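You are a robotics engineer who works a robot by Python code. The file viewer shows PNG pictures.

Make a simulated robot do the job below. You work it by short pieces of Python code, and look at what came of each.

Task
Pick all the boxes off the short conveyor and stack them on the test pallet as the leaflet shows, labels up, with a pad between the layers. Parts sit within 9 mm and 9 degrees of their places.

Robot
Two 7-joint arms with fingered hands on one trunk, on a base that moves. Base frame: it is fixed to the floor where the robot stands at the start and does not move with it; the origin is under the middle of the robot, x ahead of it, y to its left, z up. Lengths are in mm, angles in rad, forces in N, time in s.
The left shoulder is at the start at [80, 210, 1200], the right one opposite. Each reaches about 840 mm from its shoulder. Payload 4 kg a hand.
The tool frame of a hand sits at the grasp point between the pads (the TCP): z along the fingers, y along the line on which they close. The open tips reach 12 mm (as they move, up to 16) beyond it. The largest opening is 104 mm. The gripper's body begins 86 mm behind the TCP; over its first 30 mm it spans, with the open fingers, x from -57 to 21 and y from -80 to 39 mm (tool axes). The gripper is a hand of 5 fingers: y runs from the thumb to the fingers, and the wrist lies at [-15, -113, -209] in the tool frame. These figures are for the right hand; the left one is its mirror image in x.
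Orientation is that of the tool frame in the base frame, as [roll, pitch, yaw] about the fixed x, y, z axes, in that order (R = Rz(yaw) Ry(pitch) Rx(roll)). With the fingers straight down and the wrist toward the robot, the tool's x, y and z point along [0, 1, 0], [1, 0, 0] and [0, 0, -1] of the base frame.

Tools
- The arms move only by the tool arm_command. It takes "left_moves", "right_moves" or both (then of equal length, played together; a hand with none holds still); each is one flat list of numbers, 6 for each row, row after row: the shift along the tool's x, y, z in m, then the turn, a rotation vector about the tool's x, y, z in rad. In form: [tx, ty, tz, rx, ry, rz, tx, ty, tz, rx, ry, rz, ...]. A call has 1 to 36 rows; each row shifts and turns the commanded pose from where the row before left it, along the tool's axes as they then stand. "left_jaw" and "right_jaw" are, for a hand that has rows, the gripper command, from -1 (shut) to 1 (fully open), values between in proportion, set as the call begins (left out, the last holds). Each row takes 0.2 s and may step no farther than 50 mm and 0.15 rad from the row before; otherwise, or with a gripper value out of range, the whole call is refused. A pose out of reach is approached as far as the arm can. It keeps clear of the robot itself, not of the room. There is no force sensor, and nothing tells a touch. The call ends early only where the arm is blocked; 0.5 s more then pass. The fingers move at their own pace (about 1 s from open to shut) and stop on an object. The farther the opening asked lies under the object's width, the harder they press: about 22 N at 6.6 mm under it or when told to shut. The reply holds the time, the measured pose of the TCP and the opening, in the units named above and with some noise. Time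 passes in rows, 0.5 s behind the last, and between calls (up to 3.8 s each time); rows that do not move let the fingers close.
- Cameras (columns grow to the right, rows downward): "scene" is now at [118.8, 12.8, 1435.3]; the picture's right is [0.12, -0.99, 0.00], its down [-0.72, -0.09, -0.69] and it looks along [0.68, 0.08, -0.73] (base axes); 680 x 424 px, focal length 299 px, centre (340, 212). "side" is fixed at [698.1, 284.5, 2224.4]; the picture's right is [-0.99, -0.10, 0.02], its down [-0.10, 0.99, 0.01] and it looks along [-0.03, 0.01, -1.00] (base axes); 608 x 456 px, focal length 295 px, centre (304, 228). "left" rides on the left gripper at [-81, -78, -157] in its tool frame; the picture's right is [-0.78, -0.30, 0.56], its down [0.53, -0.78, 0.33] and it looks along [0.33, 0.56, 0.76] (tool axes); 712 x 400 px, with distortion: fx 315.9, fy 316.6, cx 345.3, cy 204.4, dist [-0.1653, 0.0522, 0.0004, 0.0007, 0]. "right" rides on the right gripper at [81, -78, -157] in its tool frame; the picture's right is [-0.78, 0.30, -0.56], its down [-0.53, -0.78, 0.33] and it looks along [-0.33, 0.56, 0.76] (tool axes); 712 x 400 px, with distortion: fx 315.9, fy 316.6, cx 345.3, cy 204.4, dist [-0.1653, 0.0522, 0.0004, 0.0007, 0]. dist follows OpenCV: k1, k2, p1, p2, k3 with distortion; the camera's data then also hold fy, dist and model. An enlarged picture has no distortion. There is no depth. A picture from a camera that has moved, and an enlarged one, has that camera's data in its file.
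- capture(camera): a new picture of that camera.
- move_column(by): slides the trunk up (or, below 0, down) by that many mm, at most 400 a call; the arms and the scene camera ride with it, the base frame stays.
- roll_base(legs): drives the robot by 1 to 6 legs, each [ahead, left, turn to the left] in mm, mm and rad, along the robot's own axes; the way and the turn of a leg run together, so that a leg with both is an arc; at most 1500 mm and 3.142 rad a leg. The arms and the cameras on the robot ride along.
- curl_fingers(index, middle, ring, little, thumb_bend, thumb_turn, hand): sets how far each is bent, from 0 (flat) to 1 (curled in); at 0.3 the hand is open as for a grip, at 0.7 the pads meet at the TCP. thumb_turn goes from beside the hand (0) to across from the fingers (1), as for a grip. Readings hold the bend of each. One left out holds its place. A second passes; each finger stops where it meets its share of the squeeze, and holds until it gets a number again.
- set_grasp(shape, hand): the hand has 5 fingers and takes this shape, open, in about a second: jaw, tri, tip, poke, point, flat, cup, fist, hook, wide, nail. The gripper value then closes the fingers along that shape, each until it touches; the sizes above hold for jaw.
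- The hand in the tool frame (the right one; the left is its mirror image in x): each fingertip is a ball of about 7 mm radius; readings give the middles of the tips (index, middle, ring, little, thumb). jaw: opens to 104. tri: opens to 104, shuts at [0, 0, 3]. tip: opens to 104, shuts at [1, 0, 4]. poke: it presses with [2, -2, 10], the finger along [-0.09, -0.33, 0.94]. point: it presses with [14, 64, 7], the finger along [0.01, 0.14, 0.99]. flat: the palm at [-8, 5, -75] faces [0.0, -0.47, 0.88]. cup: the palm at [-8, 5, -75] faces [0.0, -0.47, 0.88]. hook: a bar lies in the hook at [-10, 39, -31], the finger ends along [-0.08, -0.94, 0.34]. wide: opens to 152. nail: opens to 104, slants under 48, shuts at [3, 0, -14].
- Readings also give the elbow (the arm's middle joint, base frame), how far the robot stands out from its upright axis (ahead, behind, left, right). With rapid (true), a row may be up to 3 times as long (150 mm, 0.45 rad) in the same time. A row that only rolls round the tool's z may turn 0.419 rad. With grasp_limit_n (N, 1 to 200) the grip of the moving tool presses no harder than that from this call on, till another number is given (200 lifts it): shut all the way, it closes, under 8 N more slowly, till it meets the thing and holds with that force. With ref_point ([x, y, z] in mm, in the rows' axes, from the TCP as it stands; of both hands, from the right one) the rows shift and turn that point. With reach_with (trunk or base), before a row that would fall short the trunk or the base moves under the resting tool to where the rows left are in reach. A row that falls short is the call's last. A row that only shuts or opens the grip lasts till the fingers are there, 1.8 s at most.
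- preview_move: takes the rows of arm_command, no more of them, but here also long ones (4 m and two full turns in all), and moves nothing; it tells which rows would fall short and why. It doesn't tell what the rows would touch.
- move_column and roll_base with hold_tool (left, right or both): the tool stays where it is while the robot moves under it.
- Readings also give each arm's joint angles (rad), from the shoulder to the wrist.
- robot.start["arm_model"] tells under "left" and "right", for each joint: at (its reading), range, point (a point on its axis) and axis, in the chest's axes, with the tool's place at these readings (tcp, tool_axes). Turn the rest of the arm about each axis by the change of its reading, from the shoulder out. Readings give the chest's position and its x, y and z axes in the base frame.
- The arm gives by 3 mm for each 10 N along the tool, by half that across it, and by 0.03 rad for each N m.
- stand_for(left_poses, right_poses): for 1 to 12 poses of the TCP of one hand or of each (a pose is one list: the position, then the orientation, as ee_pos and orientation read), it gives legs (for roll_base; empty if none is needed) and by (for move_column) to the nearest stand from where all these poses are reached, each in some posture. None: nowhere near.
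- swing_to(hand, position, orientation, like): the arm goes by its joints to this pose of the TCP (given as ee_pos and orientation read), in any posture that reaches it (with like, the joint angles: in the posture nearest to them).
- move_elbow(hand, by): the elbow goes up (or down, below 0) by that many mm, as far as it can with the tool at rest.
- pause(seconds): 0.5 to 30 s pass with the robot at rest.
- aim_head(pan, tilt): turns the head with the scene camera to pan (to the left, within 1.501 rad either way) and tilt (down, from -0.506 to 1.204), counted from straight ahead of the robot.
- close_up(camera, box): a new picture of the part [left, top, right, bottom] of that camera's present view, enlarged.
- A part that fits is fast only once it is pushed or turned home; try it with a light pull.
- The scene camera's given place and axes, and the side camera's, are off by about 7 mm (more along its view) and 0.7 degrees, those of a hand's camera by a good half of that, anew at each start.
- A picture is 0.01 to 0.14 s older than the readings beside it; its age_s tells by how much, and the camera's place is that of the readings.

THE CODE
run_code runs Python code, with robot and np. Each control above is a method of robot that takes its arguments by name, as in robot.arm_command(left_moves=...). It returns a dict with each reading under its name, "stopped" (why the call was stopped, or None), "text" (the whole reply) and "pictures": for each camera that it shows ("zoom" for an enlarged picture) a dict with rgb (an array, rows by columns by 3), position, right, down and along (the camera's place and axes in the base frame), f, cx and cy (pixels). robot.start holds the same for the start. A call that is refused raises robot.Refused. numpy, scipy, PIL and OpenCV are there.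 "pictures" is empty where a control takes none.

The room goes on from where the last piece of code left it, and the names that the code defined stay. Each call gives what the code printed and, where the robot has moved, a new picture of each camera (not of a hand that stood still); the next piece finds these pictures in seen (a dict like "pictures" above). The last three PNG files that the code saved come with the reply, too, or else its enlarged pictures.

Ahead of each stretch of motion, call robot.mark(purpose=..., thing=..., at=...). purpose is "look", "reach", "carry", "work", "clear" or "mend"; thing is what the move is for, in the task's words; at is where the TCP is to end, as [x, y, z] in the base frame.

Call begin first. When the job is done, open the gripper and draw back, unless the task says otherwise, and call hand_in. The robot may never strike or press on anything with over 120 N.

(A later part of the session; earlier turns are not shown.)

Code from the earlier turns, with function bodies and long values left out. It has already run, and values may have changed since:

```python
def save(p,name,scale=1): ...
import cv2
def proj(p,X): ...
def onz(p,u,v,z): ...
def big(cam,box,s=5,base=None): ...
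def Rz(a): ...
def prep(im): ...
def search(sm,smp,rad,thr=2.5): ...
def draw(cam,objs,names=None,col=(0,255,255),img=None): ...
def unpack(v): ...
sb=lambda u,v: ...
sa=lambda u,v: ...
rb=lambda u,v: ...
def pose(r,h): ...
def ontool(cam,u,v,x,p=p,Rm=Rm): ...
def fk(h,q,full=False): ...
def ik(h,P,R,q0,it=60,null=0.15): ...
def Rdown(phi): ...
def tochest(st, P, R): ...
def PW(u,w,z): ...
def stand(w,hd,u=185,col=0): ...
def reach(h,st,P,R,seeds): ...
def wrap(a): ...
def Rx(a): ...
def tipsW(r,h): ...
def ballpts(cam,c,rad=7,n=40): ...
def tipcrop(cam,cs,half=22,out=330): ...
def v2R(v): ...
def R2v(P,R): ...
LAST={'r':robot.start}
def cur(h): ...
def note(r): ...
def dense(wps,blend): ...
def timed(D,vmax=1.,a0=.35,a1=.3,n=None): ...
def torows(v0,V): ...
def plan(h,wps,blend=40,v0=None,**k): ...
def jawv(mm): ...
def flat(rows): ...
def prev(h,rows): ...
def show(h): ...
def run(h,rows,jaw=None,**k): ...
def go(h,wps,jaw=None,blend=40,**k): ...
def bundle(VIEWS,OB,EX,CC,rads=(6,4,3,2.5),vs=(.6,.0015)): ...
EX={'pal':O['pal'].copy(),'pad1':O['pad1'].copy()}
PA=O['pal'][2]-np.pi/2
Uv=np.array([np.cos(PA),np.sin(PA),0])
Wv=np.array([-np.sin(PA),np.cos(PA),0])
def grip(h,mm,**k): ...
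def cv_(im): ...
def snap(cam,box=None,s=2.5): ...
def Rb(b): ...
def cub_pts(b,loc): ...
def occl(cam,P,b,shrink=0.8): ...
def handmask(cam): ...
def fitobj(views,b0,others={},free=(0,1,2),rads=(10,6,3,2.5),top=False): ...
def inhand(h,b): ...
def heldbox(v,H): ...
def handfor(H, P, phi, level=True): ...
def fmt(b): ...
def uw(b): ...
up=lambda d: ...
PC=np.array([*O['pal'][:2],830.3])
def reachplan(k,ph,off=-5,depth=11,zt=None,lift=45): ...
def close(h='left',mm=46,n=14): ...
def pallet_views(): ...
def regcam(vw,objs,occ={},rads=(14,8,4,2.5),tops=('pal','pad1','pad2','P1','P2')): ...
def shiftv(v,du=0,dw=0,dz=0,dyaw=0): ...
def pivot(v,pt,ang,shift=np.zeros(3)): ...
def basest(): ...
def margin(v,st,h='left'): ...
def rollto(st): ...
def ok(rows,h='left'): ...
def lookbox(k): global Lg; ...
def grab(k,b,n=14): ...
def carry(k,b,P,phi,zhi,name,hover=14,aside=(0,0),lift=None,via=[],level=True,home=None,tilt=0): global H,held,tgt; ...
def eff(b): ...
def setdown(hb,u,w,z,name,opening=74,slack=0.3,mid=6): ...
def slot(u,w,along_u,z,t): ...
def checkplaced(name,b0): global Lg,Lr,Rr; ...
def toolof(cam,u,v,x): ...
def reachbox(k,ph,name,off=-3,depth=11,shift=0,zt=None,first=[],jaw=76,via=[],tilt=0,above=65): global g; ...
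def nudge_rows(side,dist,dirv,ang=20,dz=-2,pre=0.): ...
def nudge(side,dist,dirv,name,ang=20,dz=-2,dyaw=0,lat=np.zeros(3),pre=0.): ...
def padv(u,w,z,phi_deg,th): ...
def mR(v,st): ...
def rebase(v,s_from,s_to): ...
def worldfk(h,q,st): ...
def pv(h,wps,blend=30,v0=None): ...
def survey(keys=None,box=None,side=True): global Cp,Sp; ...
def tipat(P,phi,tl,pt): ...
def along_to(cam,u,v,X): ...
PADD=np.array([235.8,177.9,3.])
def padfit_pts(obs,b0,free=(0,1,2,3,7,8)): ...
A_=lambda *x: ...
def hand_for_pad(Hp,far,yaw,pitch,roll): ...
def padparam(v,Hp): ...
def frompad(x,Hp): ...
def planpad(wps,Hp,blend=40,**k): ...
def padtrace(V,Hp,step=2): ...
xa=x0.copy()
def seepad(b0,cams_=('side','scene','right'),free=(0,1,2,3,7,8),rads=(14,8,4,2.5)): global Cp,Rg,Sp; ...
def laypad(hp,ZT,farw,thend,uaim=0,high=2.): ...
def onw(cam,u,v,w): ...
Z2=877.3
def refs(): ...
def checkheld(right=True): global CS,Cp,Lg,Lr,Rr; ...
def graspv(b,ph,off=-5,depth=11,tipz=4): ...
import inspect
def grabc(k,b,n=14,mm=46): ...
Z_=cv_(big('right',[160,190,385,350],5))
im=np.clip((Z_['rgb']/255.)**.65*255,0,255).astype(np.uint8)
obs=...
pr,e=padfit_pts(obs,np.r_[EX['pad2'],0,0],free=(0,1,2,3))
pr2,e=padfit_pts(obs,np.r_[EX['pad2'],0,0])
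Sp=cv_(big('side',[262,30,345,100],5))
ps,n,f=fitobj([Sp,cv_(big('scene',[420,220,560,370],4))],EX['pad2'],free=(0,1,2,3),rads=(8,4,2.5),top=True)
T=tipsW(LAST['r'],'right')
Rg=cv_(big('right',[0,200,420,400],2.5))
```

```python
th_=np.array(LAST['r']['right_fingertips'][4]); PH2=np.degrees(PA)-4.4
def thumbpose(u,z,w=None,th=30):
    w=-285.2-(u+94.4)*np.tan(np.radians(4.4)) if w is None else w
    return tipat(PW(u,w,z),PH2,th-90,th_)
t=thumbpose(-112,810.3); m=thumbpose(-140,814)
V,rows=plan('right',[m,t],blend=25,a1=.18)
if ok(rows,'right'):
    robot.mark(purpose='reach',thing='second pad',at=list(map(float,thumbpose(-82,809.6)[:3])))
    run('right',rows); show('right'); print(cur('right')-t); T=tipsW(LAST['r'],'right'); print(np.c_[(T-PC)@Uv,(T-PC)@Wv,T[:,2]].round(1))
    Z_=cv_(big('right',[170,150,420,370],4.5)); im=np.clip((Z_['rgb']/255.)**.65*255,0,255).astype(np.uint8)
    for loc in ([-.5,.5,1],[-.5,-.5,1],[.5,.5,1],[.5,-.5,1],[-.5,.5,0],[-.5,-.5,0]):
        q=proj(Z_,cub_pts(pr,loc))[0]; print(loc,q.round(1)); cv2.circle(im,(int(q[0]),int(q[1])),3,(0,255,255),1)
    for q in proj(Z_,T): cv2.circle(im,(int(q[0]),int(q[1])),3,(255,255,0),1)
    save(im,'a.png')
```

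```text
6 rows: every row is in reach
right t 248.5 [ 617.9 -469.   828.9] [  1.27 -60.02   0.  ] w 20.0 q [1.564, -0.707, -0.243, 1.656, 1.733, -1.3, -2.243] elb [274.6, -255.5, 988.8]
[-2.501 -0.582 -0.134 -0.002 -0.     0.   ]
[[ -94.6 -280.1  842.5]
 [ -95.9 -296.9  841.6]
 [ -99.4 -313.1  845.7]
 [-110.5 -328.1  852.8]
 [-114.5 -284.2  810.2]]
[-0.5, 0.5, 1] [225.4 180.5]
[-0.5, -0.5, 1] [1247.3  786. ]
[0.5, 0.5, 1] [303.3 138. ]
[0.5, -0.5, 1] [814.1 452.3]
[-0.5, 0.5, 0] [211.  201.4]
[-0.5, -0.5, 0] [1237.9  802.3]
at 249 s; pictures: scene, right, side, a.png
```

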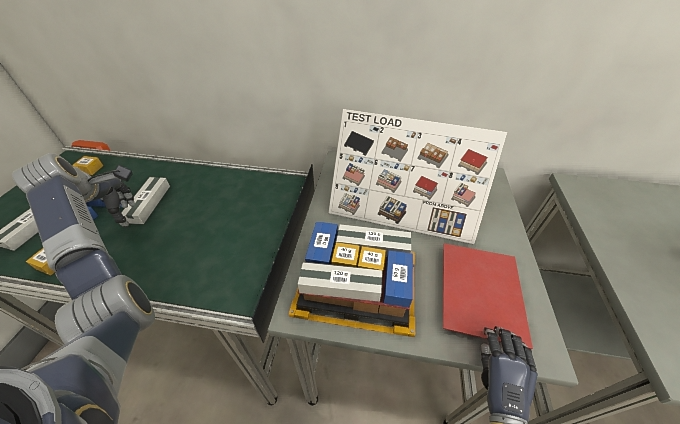

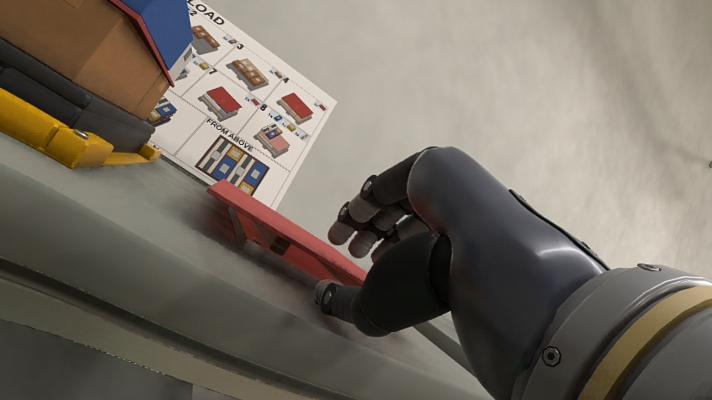

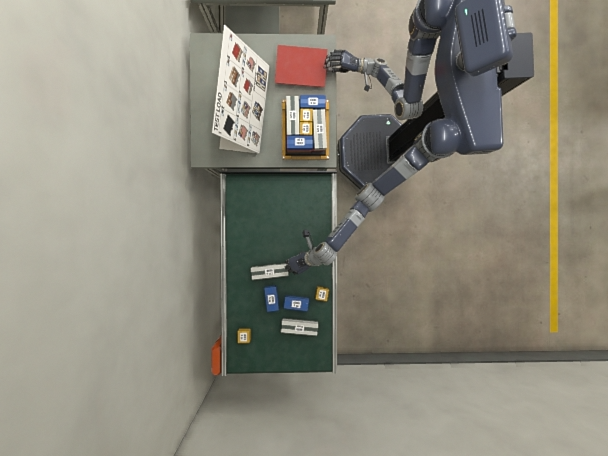

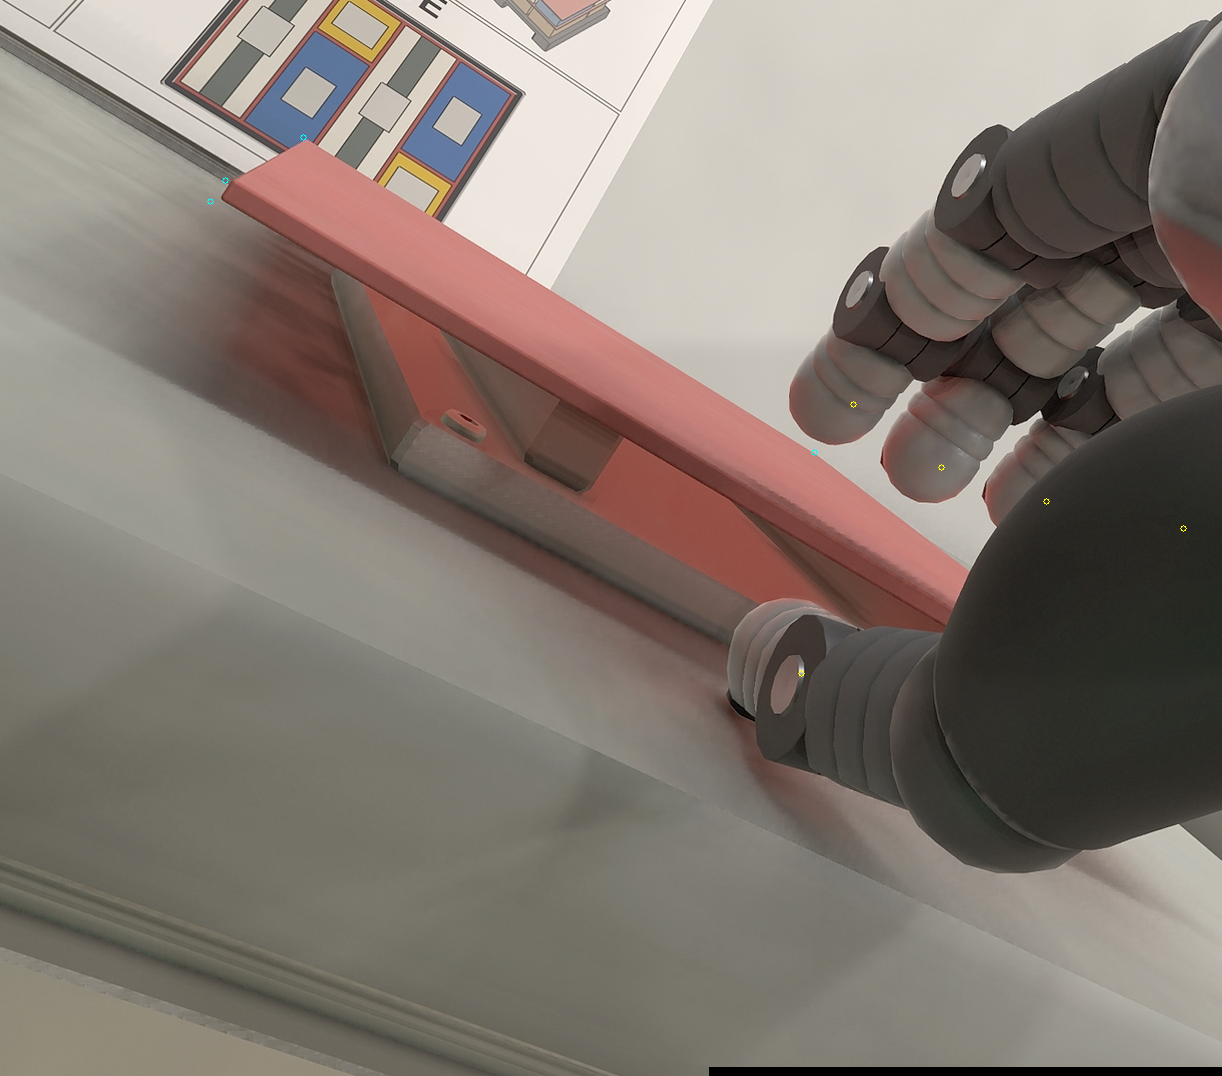

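```python
t=thumbpose(-82.5,811.1); m=thumbpose(-108,811.1)
V,rows=plan('right',[m,t],blend=3,a0=.15,a1=.1,vmax=.25)
if ok(rows,'right'):
    run('right',rows); show('right'); print(cur('right')-t); T=tipsW(LAST['r'],'right'); print(np.c_[(T-PC)@Uv,(T-PC)@Wv,T[:,2]].round(1))
    Z_=cv_(big('right',[170,150,420,370],4.5)); im=np.clip((Z_['rgb']/255.)**.65*255,0,255).astype(np.uint8)
    for loc in ([-.5,.5,1],[-.5,-.5,1],[.5,.5,1],[.5,-.5,1],[-.5,.5,0],[-.5,-.5,0]):
        q=proj(Z_,cub_pts(pr,loc))[0]; print(loc,q.round(1)); cv2.circle(im,(int(q[0]),int(q[1])),3,(0,255,255),1)
    save(im,'a.png')
    Sp=cv_(big('side',[262,30,345,100],5)); ps2,n,f=fitobj([Sp],EX['pad2'],free=(0,1,2),rads=(8,4,2.5),top=True); print('side',uw(ps2),n,f)
```

```text
5 rows: every row is in reach
right t 250.0 [ 651.4 -469.1  829.7] [  1.33 -59.85   0.  ] w 21.9 q [1.539, -0.66, -0.358, 1.639, 1.751, -1.161, -2.244] elb [268.5, -266.1, 976.7]
[ 1.42  -1.39  -0.134 -0.001  0.003  0.   ]
[[ -61.2 -283.6  843.3]
 [ -62.6 -300.3  842.4]
 [ -66.  -316.6  846.5]
 [ -77.  -331.6  853.6]
 [ -81.3 -287.6  811. ]]
[-0.5, 0.5, 1] [196.3 200.7]
[-0.5, -0.5, 1] [1371.7  887.3]
[0.5, 0.5, 1] [299.4 140.5]
[0.5, -0.5, 1] [845.  476.2]
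[-0.5, 0.5, 0] [178.8 225.8]
[-0.5, -0.5, 0] [1361.   906.1]
side u 19.7 w -294.4 z 819.7 dyaw -4.3 tilt 0.0 0.0 276 0.93
at 250 s; pictures: scene, right, side, a.png
```

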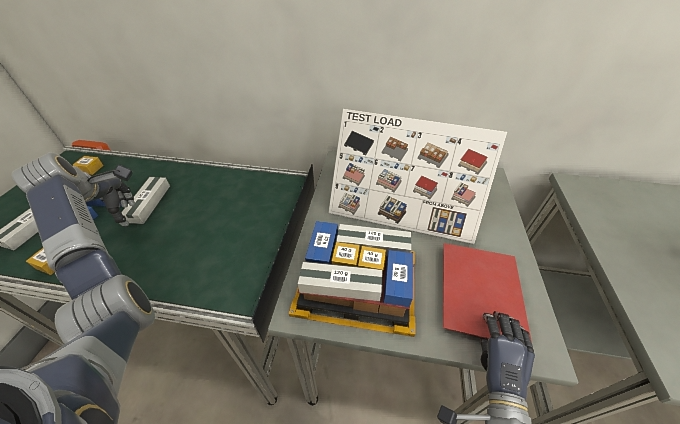

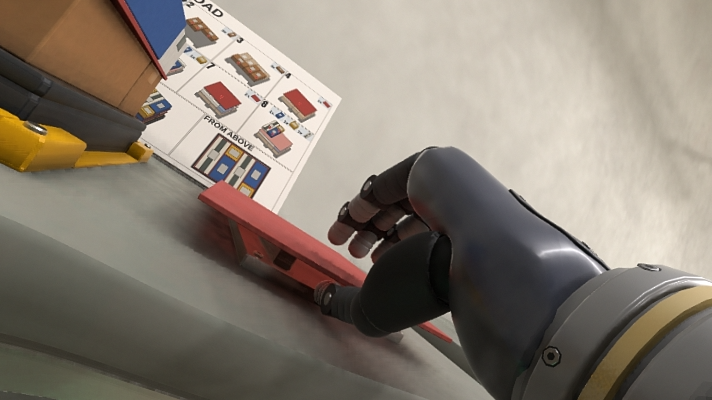

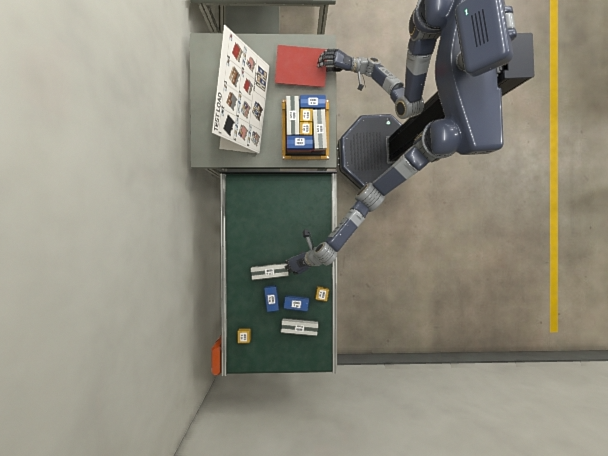

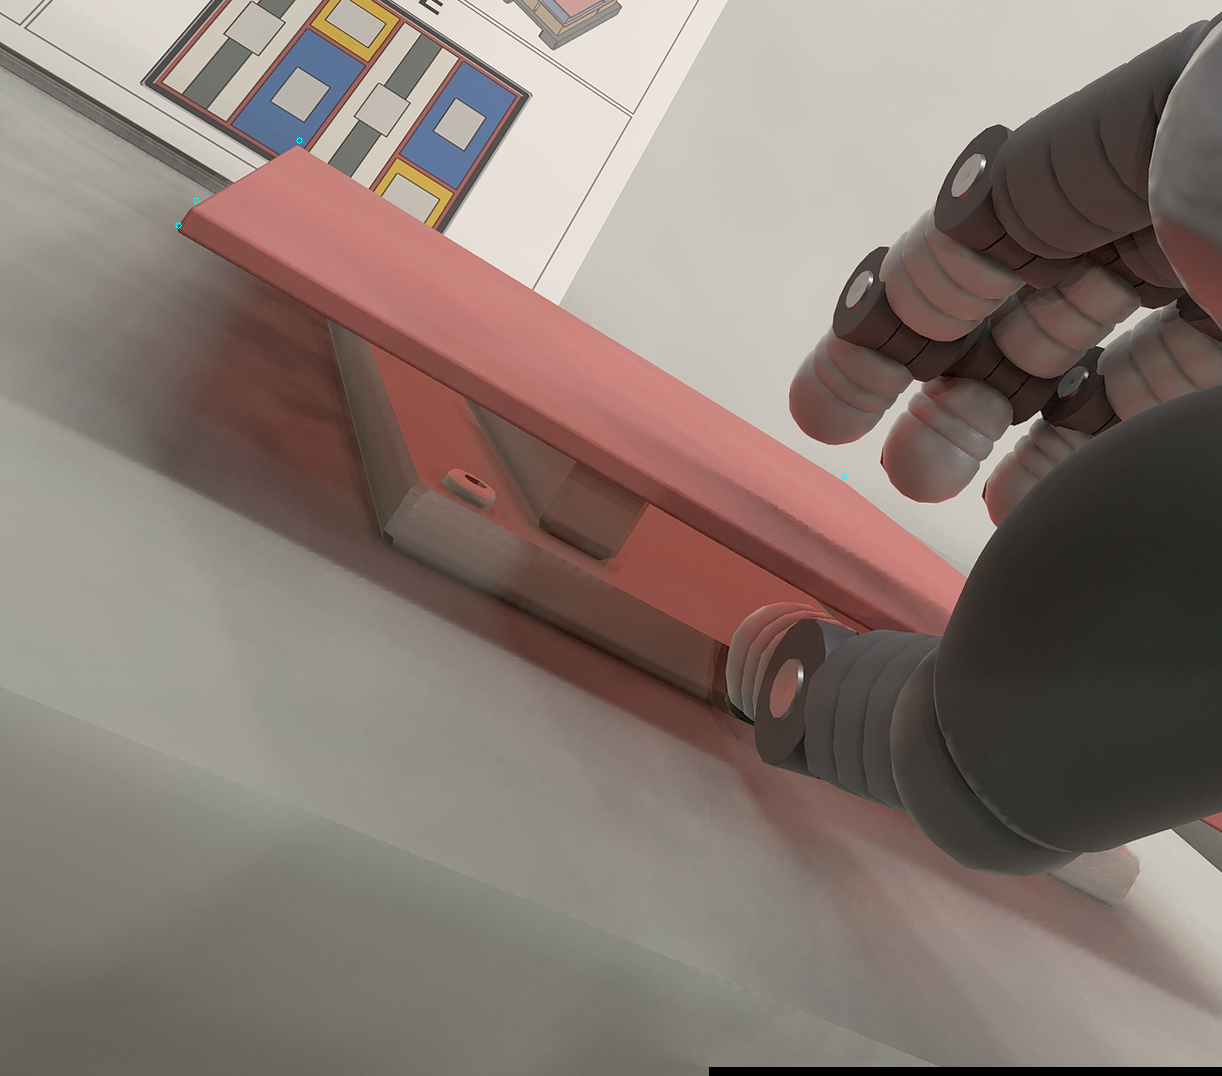

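```python
r=note(robot.arm_command(right_moves=[0]*6,right_jaw=-1,grasp_limit_n=22)); show('right'); print(r['right_fingertips'],r['right_bend'])
T=tipsW(LAST['r'],'right'); print(np.c_[(T-PC)@Uv,(T-PC)@Wv,T[:,2]].round(1))
hp=seepad(np.r_[ps[:7],0,0.04]+[0,0,0,3,0,0,0,0,0],cams_=('side','scene'))
```

```text
right t 251.7 [ 653.4 -467.5  830.4] [  1.75 -60.65  -0.35] w 4.6 q [1.543, -0.656, -0.361, 1.628, 1.763, -1.171, -2.257] elb [265.9, -267.9, 976.2]
[[6.9, 2.5, 4.1], [-10.8, 4.4, 2.6], [-28.4, 1.9, -0.2], [-41.8, 1.9, -11.9], [0.6, -13.6, 2.5]] [0.7, 0.71, 0.71, 0.72, 0.64, 1.0]
[[ -66.5 -281.   830.5]
 [ -68.2 -298.6  833. ]
 [ -73.2 -315.9  832.2]
 [ -84.4 -328.5  838. ]
 [ -76.2 -286.6  817.3]]
pred u 19.7 w -294.2 z 822.6 dyaw -4.4 tilt 0.0 2.3
seen u 23.1 w -296.0 z 820.5 dyaw -5.5 tilt 0.1 1.0 459 0.94
[[ -85.756 -196.29   822.647]
 [-102.676 -373.383  822.317]
 [ 148.942 -218.707  818.67 ]
 [ 132.022 -395.8    818.339]]
tips in pad frame
 [[ 27.092   6.478   7.013]
 [ 27.023 -11.215   9.49 ]
 [ 23.719 -28.887   8.713]
 [ 13.69  -42.458  14.344]
 [ 18.158  -0.069  -6.358]]
at 252 s; pictures: scene, right, side, a.png, b.png, c.png
```

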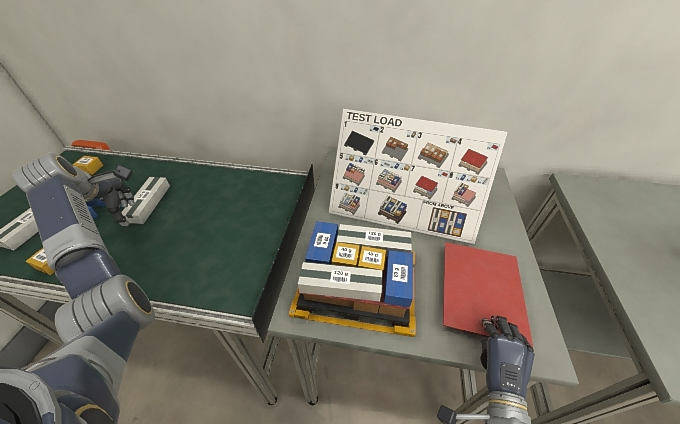

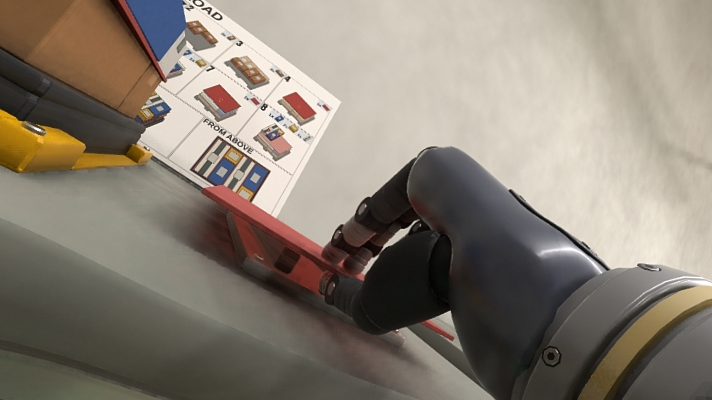

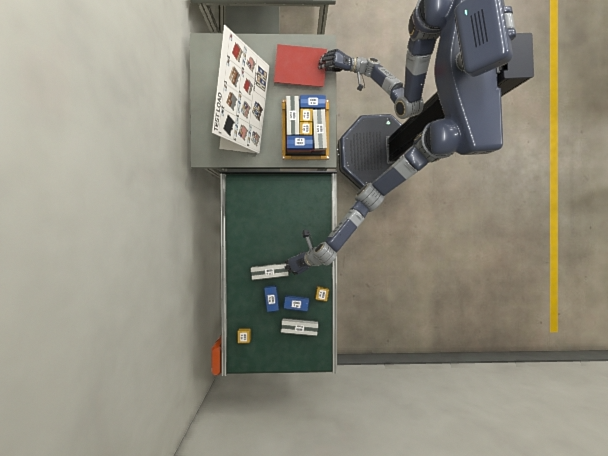

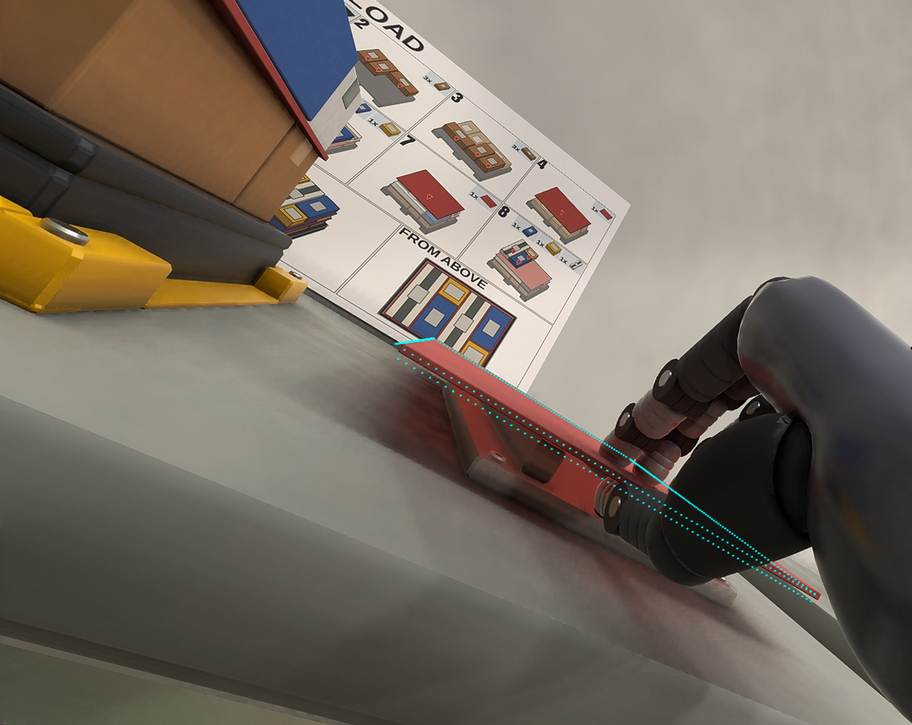

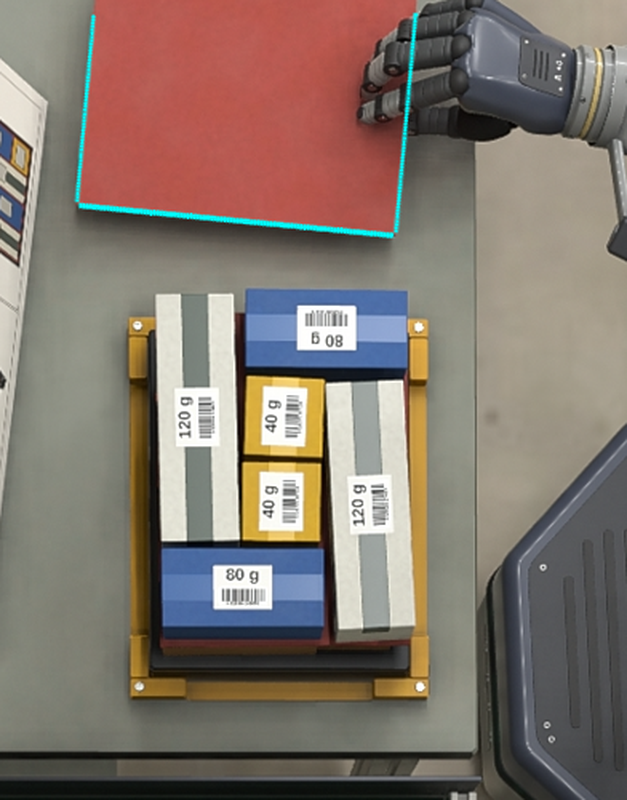

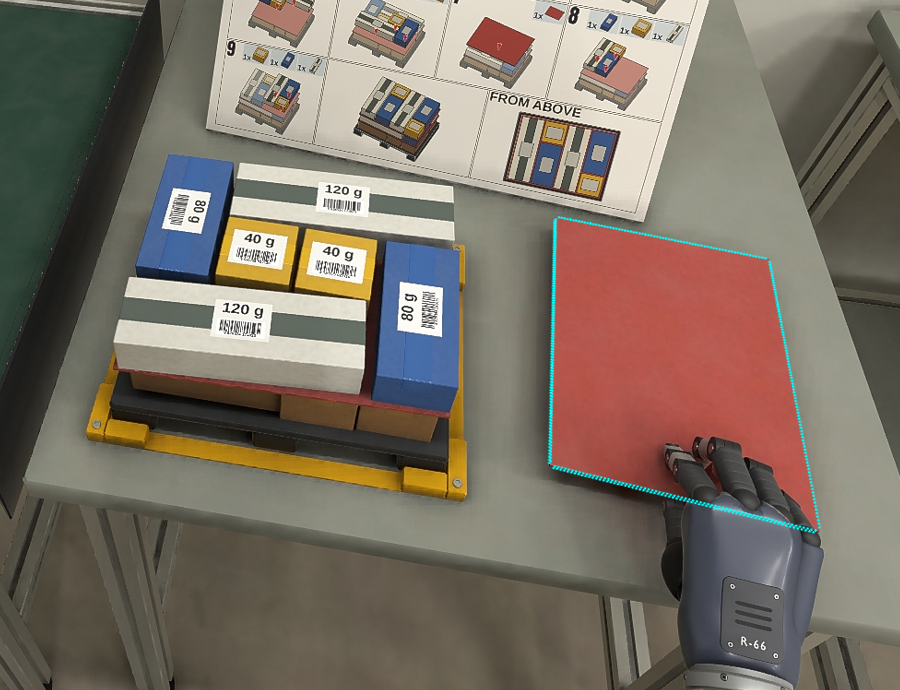

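```python
c=cur('right')
def pz(dz,th,du=0,dw=0,dy=0):
    v=shiftv(c,du,dw,dz,dy); v[4]=np.radians(th-90); v[5]=0; return v
V,rows=plan('right',[pz(45,22),pz(110,13,2,3,1),pz(172,12,6,12,5)],blend=30,vmax=.5,a0=.15,a1=.15)
if ok(rows,'right'):
    robot.mark(purpose='carry',thing='second pad',at=list(map(float,PW(0,-122,921))))
    run('right',rows); show('right'); print(LAST['r']['right_fingertips'])
    Rg=cv_(big('right',[0,0,560,400],2)); Sp=cv_(big('side',[262,20,360,175],4)); Cp=cv_(big('scene',[380,150,620,400],3))
    save(Rg,'a.png'); save(Sp,'b.png'); save(Cp,'c.png')
```

```text
11 rows: every row is in reach
right t 254.9 [ 658.3 -456.  1000.7] [  5.07 -77.38   1.57] w 0.0 q [1.478, -0.703, -0.464, 1.986, 1.855, -1.182, -2.032] elb [249.2, -263.7, 985.4]
[[6.6, 2.1, 3.9], [-11.1, 1.3, 2.5], [-26.7, 1.1, -0.9], [-41.8, 1.9, -11.9], [1.4, -9.4, 1.6]]
at 255 s; pictures: scene, right, side, a.png, b.png, c.png
```

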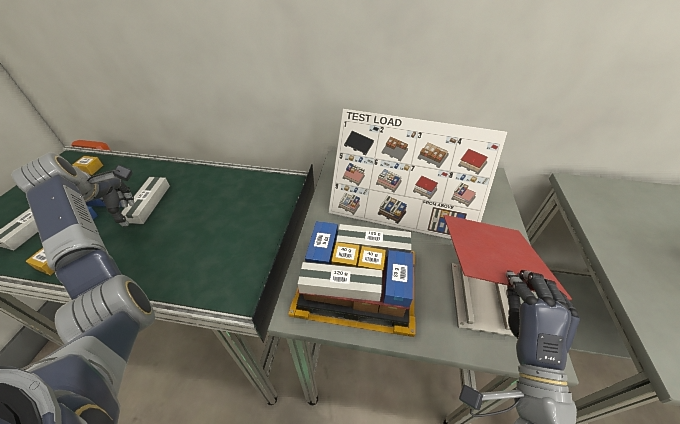

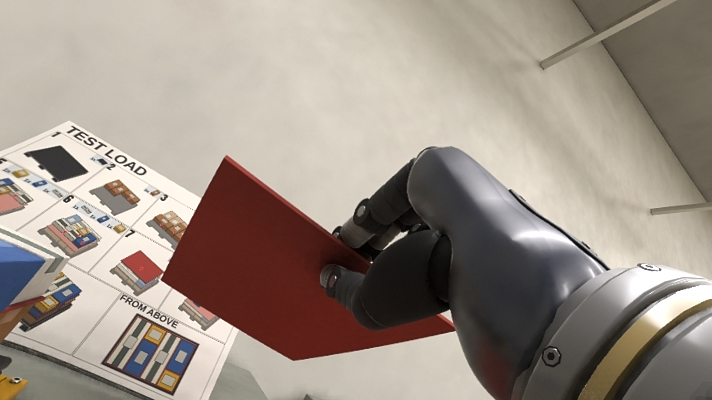

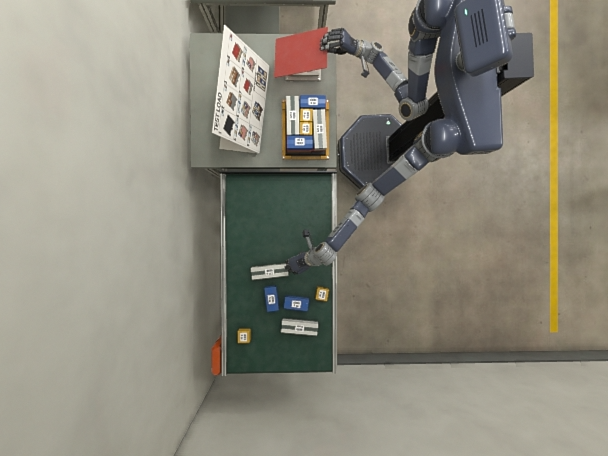

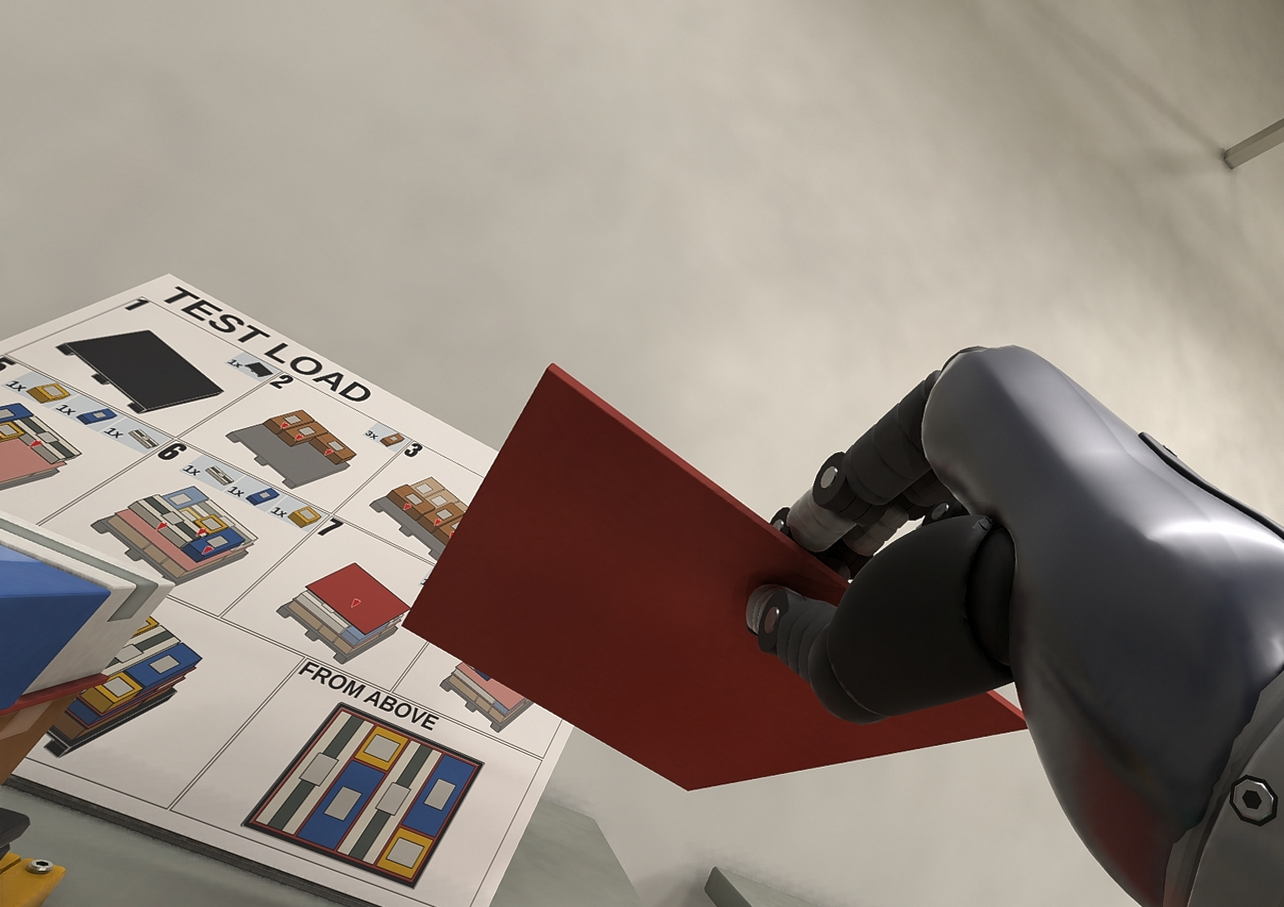

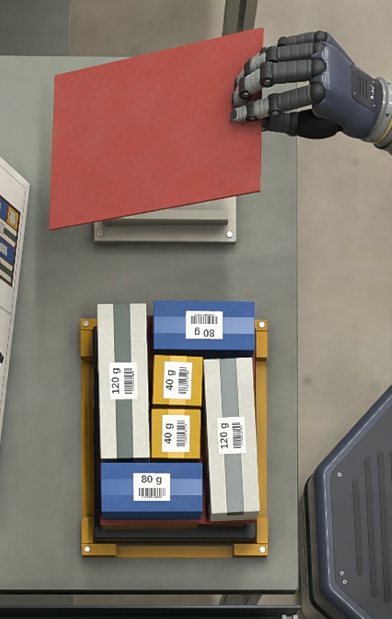

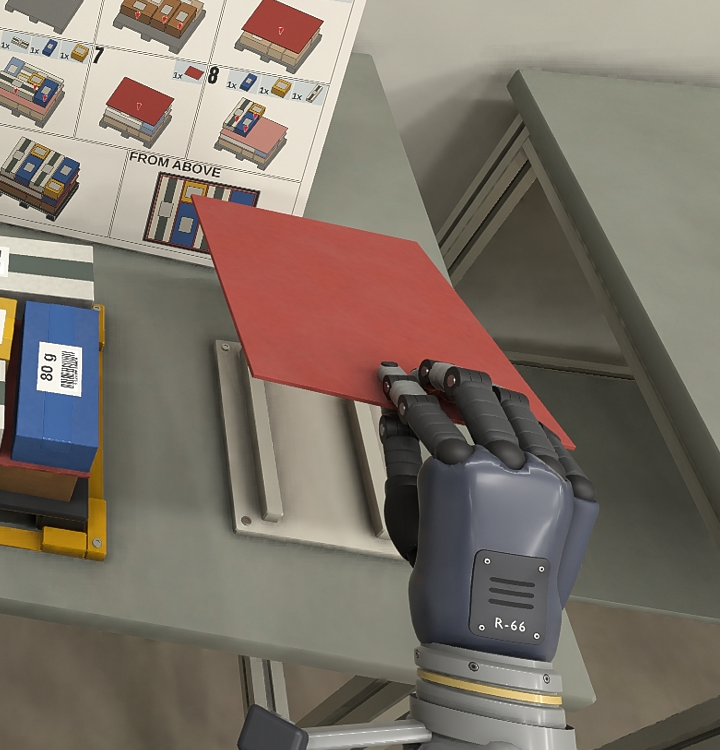

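```python
obs=[(Rg,[-.5,.5,1],[552,363]),(Rg,[.5,.5,0],[403,627]),(Rg,[.5,-.5,0],[689,790]),
     (Sp,[-.5,.5,1],[260,191]),(Sp,[-.5,-.5,1],[263,28]),(Sp,[.5,.5,1],[49,229]),(Sp,[.5,-.5,1],[55,75]),
     (Cp,[-.5,.5,1],[253,376]),(Cp,[-.5,-.5,1],[576,447]),(Cp,[.5,.5,1],[193,195]),(Cp,[.5,-.5,1],[416,242])]
hp,e=padfit_pts(obs,np.r_[750,-450,.05,955,PADD,.1,.45]); print(uw(hp),e)
hp=seepad(hp,cams_=('side','scene'),rads=(6,4,2.5))
Hp=inhand('right',hp); ZT=Z2+34.45
hov=hand_for_pad(Hp,PW(0,94,ZT+26),PA+np.pi/2,23,3); print('hov',hov[:3],np.degrees(hov[3:]))
x0=padparam(cur('right'),Hp); xh=padparam(hov,Hp); print(x0,xh)
print('pad1 xa',xa)
```

```text
u 23.9 w -274.2 z 962.4 dyaw 0.1 tilt 5.9 19.7 3.6130598348333365
pred u 23.9 w -274.2 z 962.4 dyaw 0.1 tilt 5.9 19.7
seen u 24.9 w -274.7 z 960.0 dyaw -0.1 tilt 5.2 19.6 393 0.82
[[ -83.284 -185.874 1007.089]
 [ -89.102 -363.035  991.973]
 [ 138.849 -186.42   927.98 ]
 [ 133.031 -363.581  912.864]]
tips in pad frame
 [[ 22.351   5.536   8.556]
 [ 21.377 -12.199   9.194]
 [ 18.307 -27.848   9.998]
 [  7.565 -43.131  10.837]
 [ 21.559  -0.713  -2.62 ]]
hov [ 707.988 -276.093 1029.907] [103.111 -73.861  -5.767]
[ 658.3   -456.    1000.7      0.098    0.342    0.09 ] [ 707.988 -276.093 1029.907    1.671    0.401    0.052]
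pad1 xa [ 621.7   -481.    1002.       0.286    0.401    0.052]
at 255 s; pictures: a.png, b.png, c.png
```

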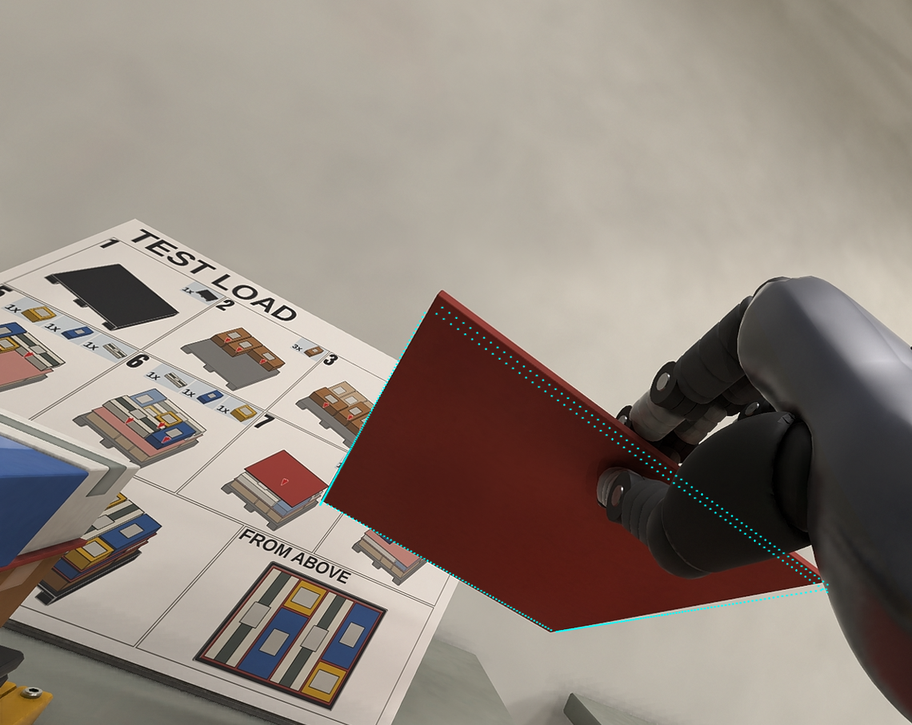

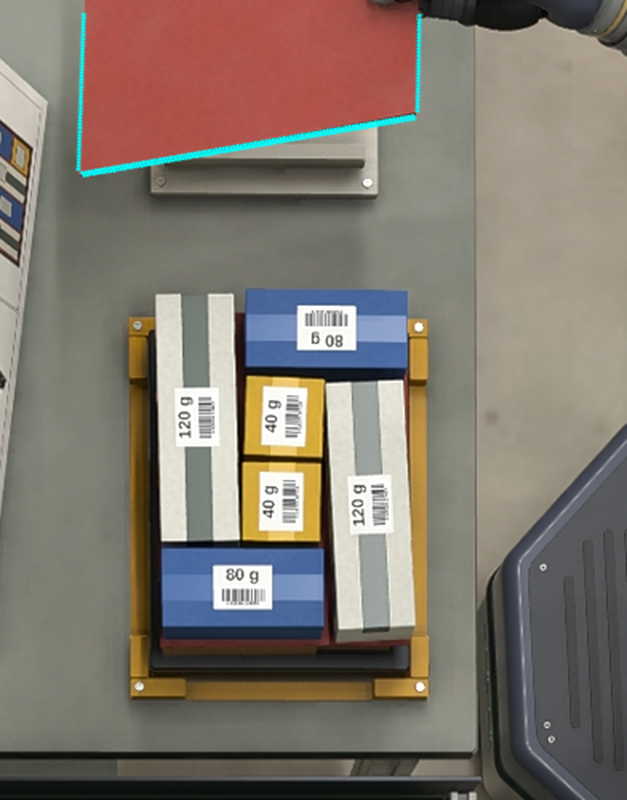

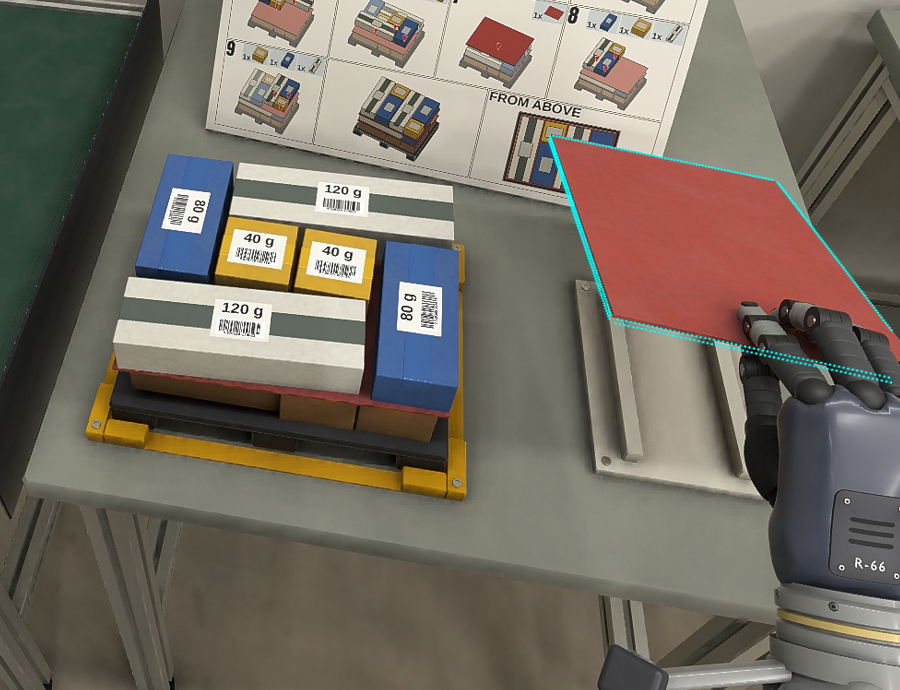

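```python
hp[3]+=1.5; Hp=inhand('right',hp)
hov=hand_for_pad(Hp,PW(0,94,ZT+24),PA+np.pi/2,20,2); print('hov',hov[:3],np.degrees(hov[3:]))
x0=padparam(cur('right'),Hp); xh=padparam(hov,Hp)
xa=np.r_[648,-430,1030,.42,np.radians(19.5),np.radians(3.5)]; xb=np.r_[685,-312,1032,1.36,np.radians(20),np.radians(2)]
V,rows=planpad([xa,xb,xh],Hp,blend=60,vmax=.7,a0=.15,a1=.12); padtrace(V,Hp); ok(rows,'right')
```

```text
hov [ 708.384 -280.63  1016.024] [108.995 -76.65  -11.471]
[ 657. -453. 1005.] far corners [[134.0, -174.0, 933.0], [136.0, -351.0, 919.0]] wrist z 940.0
[ 653. -443. 1015.] far corners [[117.0, -140.0, 943.0], [141.0, -316.0, 931.0]] wrist z 951.0
[ 652. -425. 1027.] far corners [[92.0, -91.0, 953.0], [148.0, -259.0, 943.0]] wrist z 962.0
[ 656. -403. 1030.] far corners [[67.0, -43.0, 956.0], [154.0, -198.0, 947.0]] wrist z 966.0
[ 664. -380. 1031.] far corners [[41.0, 0.0, 956.0], [155.0, -135.0, 947.0]] wrist z 967.0
[ 671. -356. 1031.] far corners [[11.0, 37.0, 955.0], [149.0, -75.0, 948.0]] wrist z 968.0
[ 678. -333. 1032.] far corners [[-21.0, 65.0, 955.0], [136.0, -19.0, 948.0]] wrist z 969.0
[ 688. -311. 1029.] far corners [[-50.0, 85.0, 952.0], [119.0, 31.0, 946.0]] wrist z 967.0
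[ 699. -294. 1023.] far corners [[-73.0, 93.0, 945.0], [103.0, 68.0, 939.0]] wrist z 961.0
[ 706. -284. 1018.] far corners [[-85.0, 95.0, 940.0], [93.0, 87.0, 934.0]] wrist z 956.0
[ 708. -281. 1016.] far corners [[-89.0, 95.0, 939.0], [89.0, 93.0, 933.0]] wrist z 954.0
22 rows: every row is in reach
at 255 s; pictures: scene, side
```

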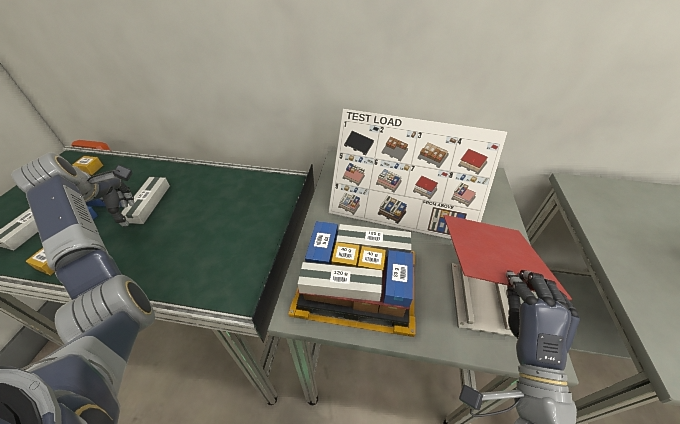

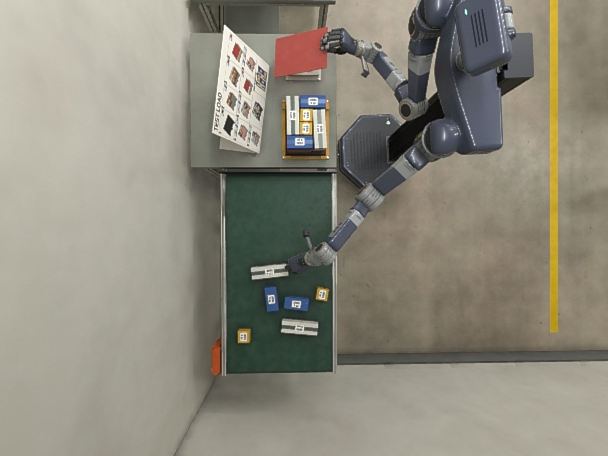

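```python
run('right',rows); show('right'); print(cur('right')-V[-1],LAST['r']['right_fingertips'])
hp=seepad(heldbox(cur('right'),Hp),cams_=('side','scene'))
```

```text
right t 259.7 [ 709.8 -280.4 1016.9] [108.23 -76.54 -10.39] w 0.0 q [0.634, 0.688, -0.794, 0.965, 2.454, -1.62, -1.681] elb [461.3, -560.5, 959.8]
[ 1.416  0.23   0.876 -0.013  0.002  0.019] [[5.9, 0.8, 4.5], [-10.6, 2.0, 1.9], [-28.2, 0.0, 0.1], [-41.8, 1.9, -11.9], [-0.1, -10.9, 1.7]]
pred u 0.8 w -16.8 z 976.7 dyaw 0.4 tilt 2.2 20.2
seen u 3.4 w -17.7 z 972.8 dyaw 0.3 tilt 2.3 20.0 545 0.89
[[ -84.904 -127.766 1016.466]
 [  92.868 -129.253 1009.874]
 [ -86.042   93.8    935.789]
 [  91.729   92.313  929.197]]
tips in pad frame
 [[ 23.17    7.254  10.097]
 [ 20.763  -9.146  12.482]
 [ 19.552 -26.9    11.895]
 [  7.674 -40.631  13.611]
 [ 21.897   0.166  -1.255]]
at 260 s; pictures: scene, right, side, a.png, b.png, c.png
```

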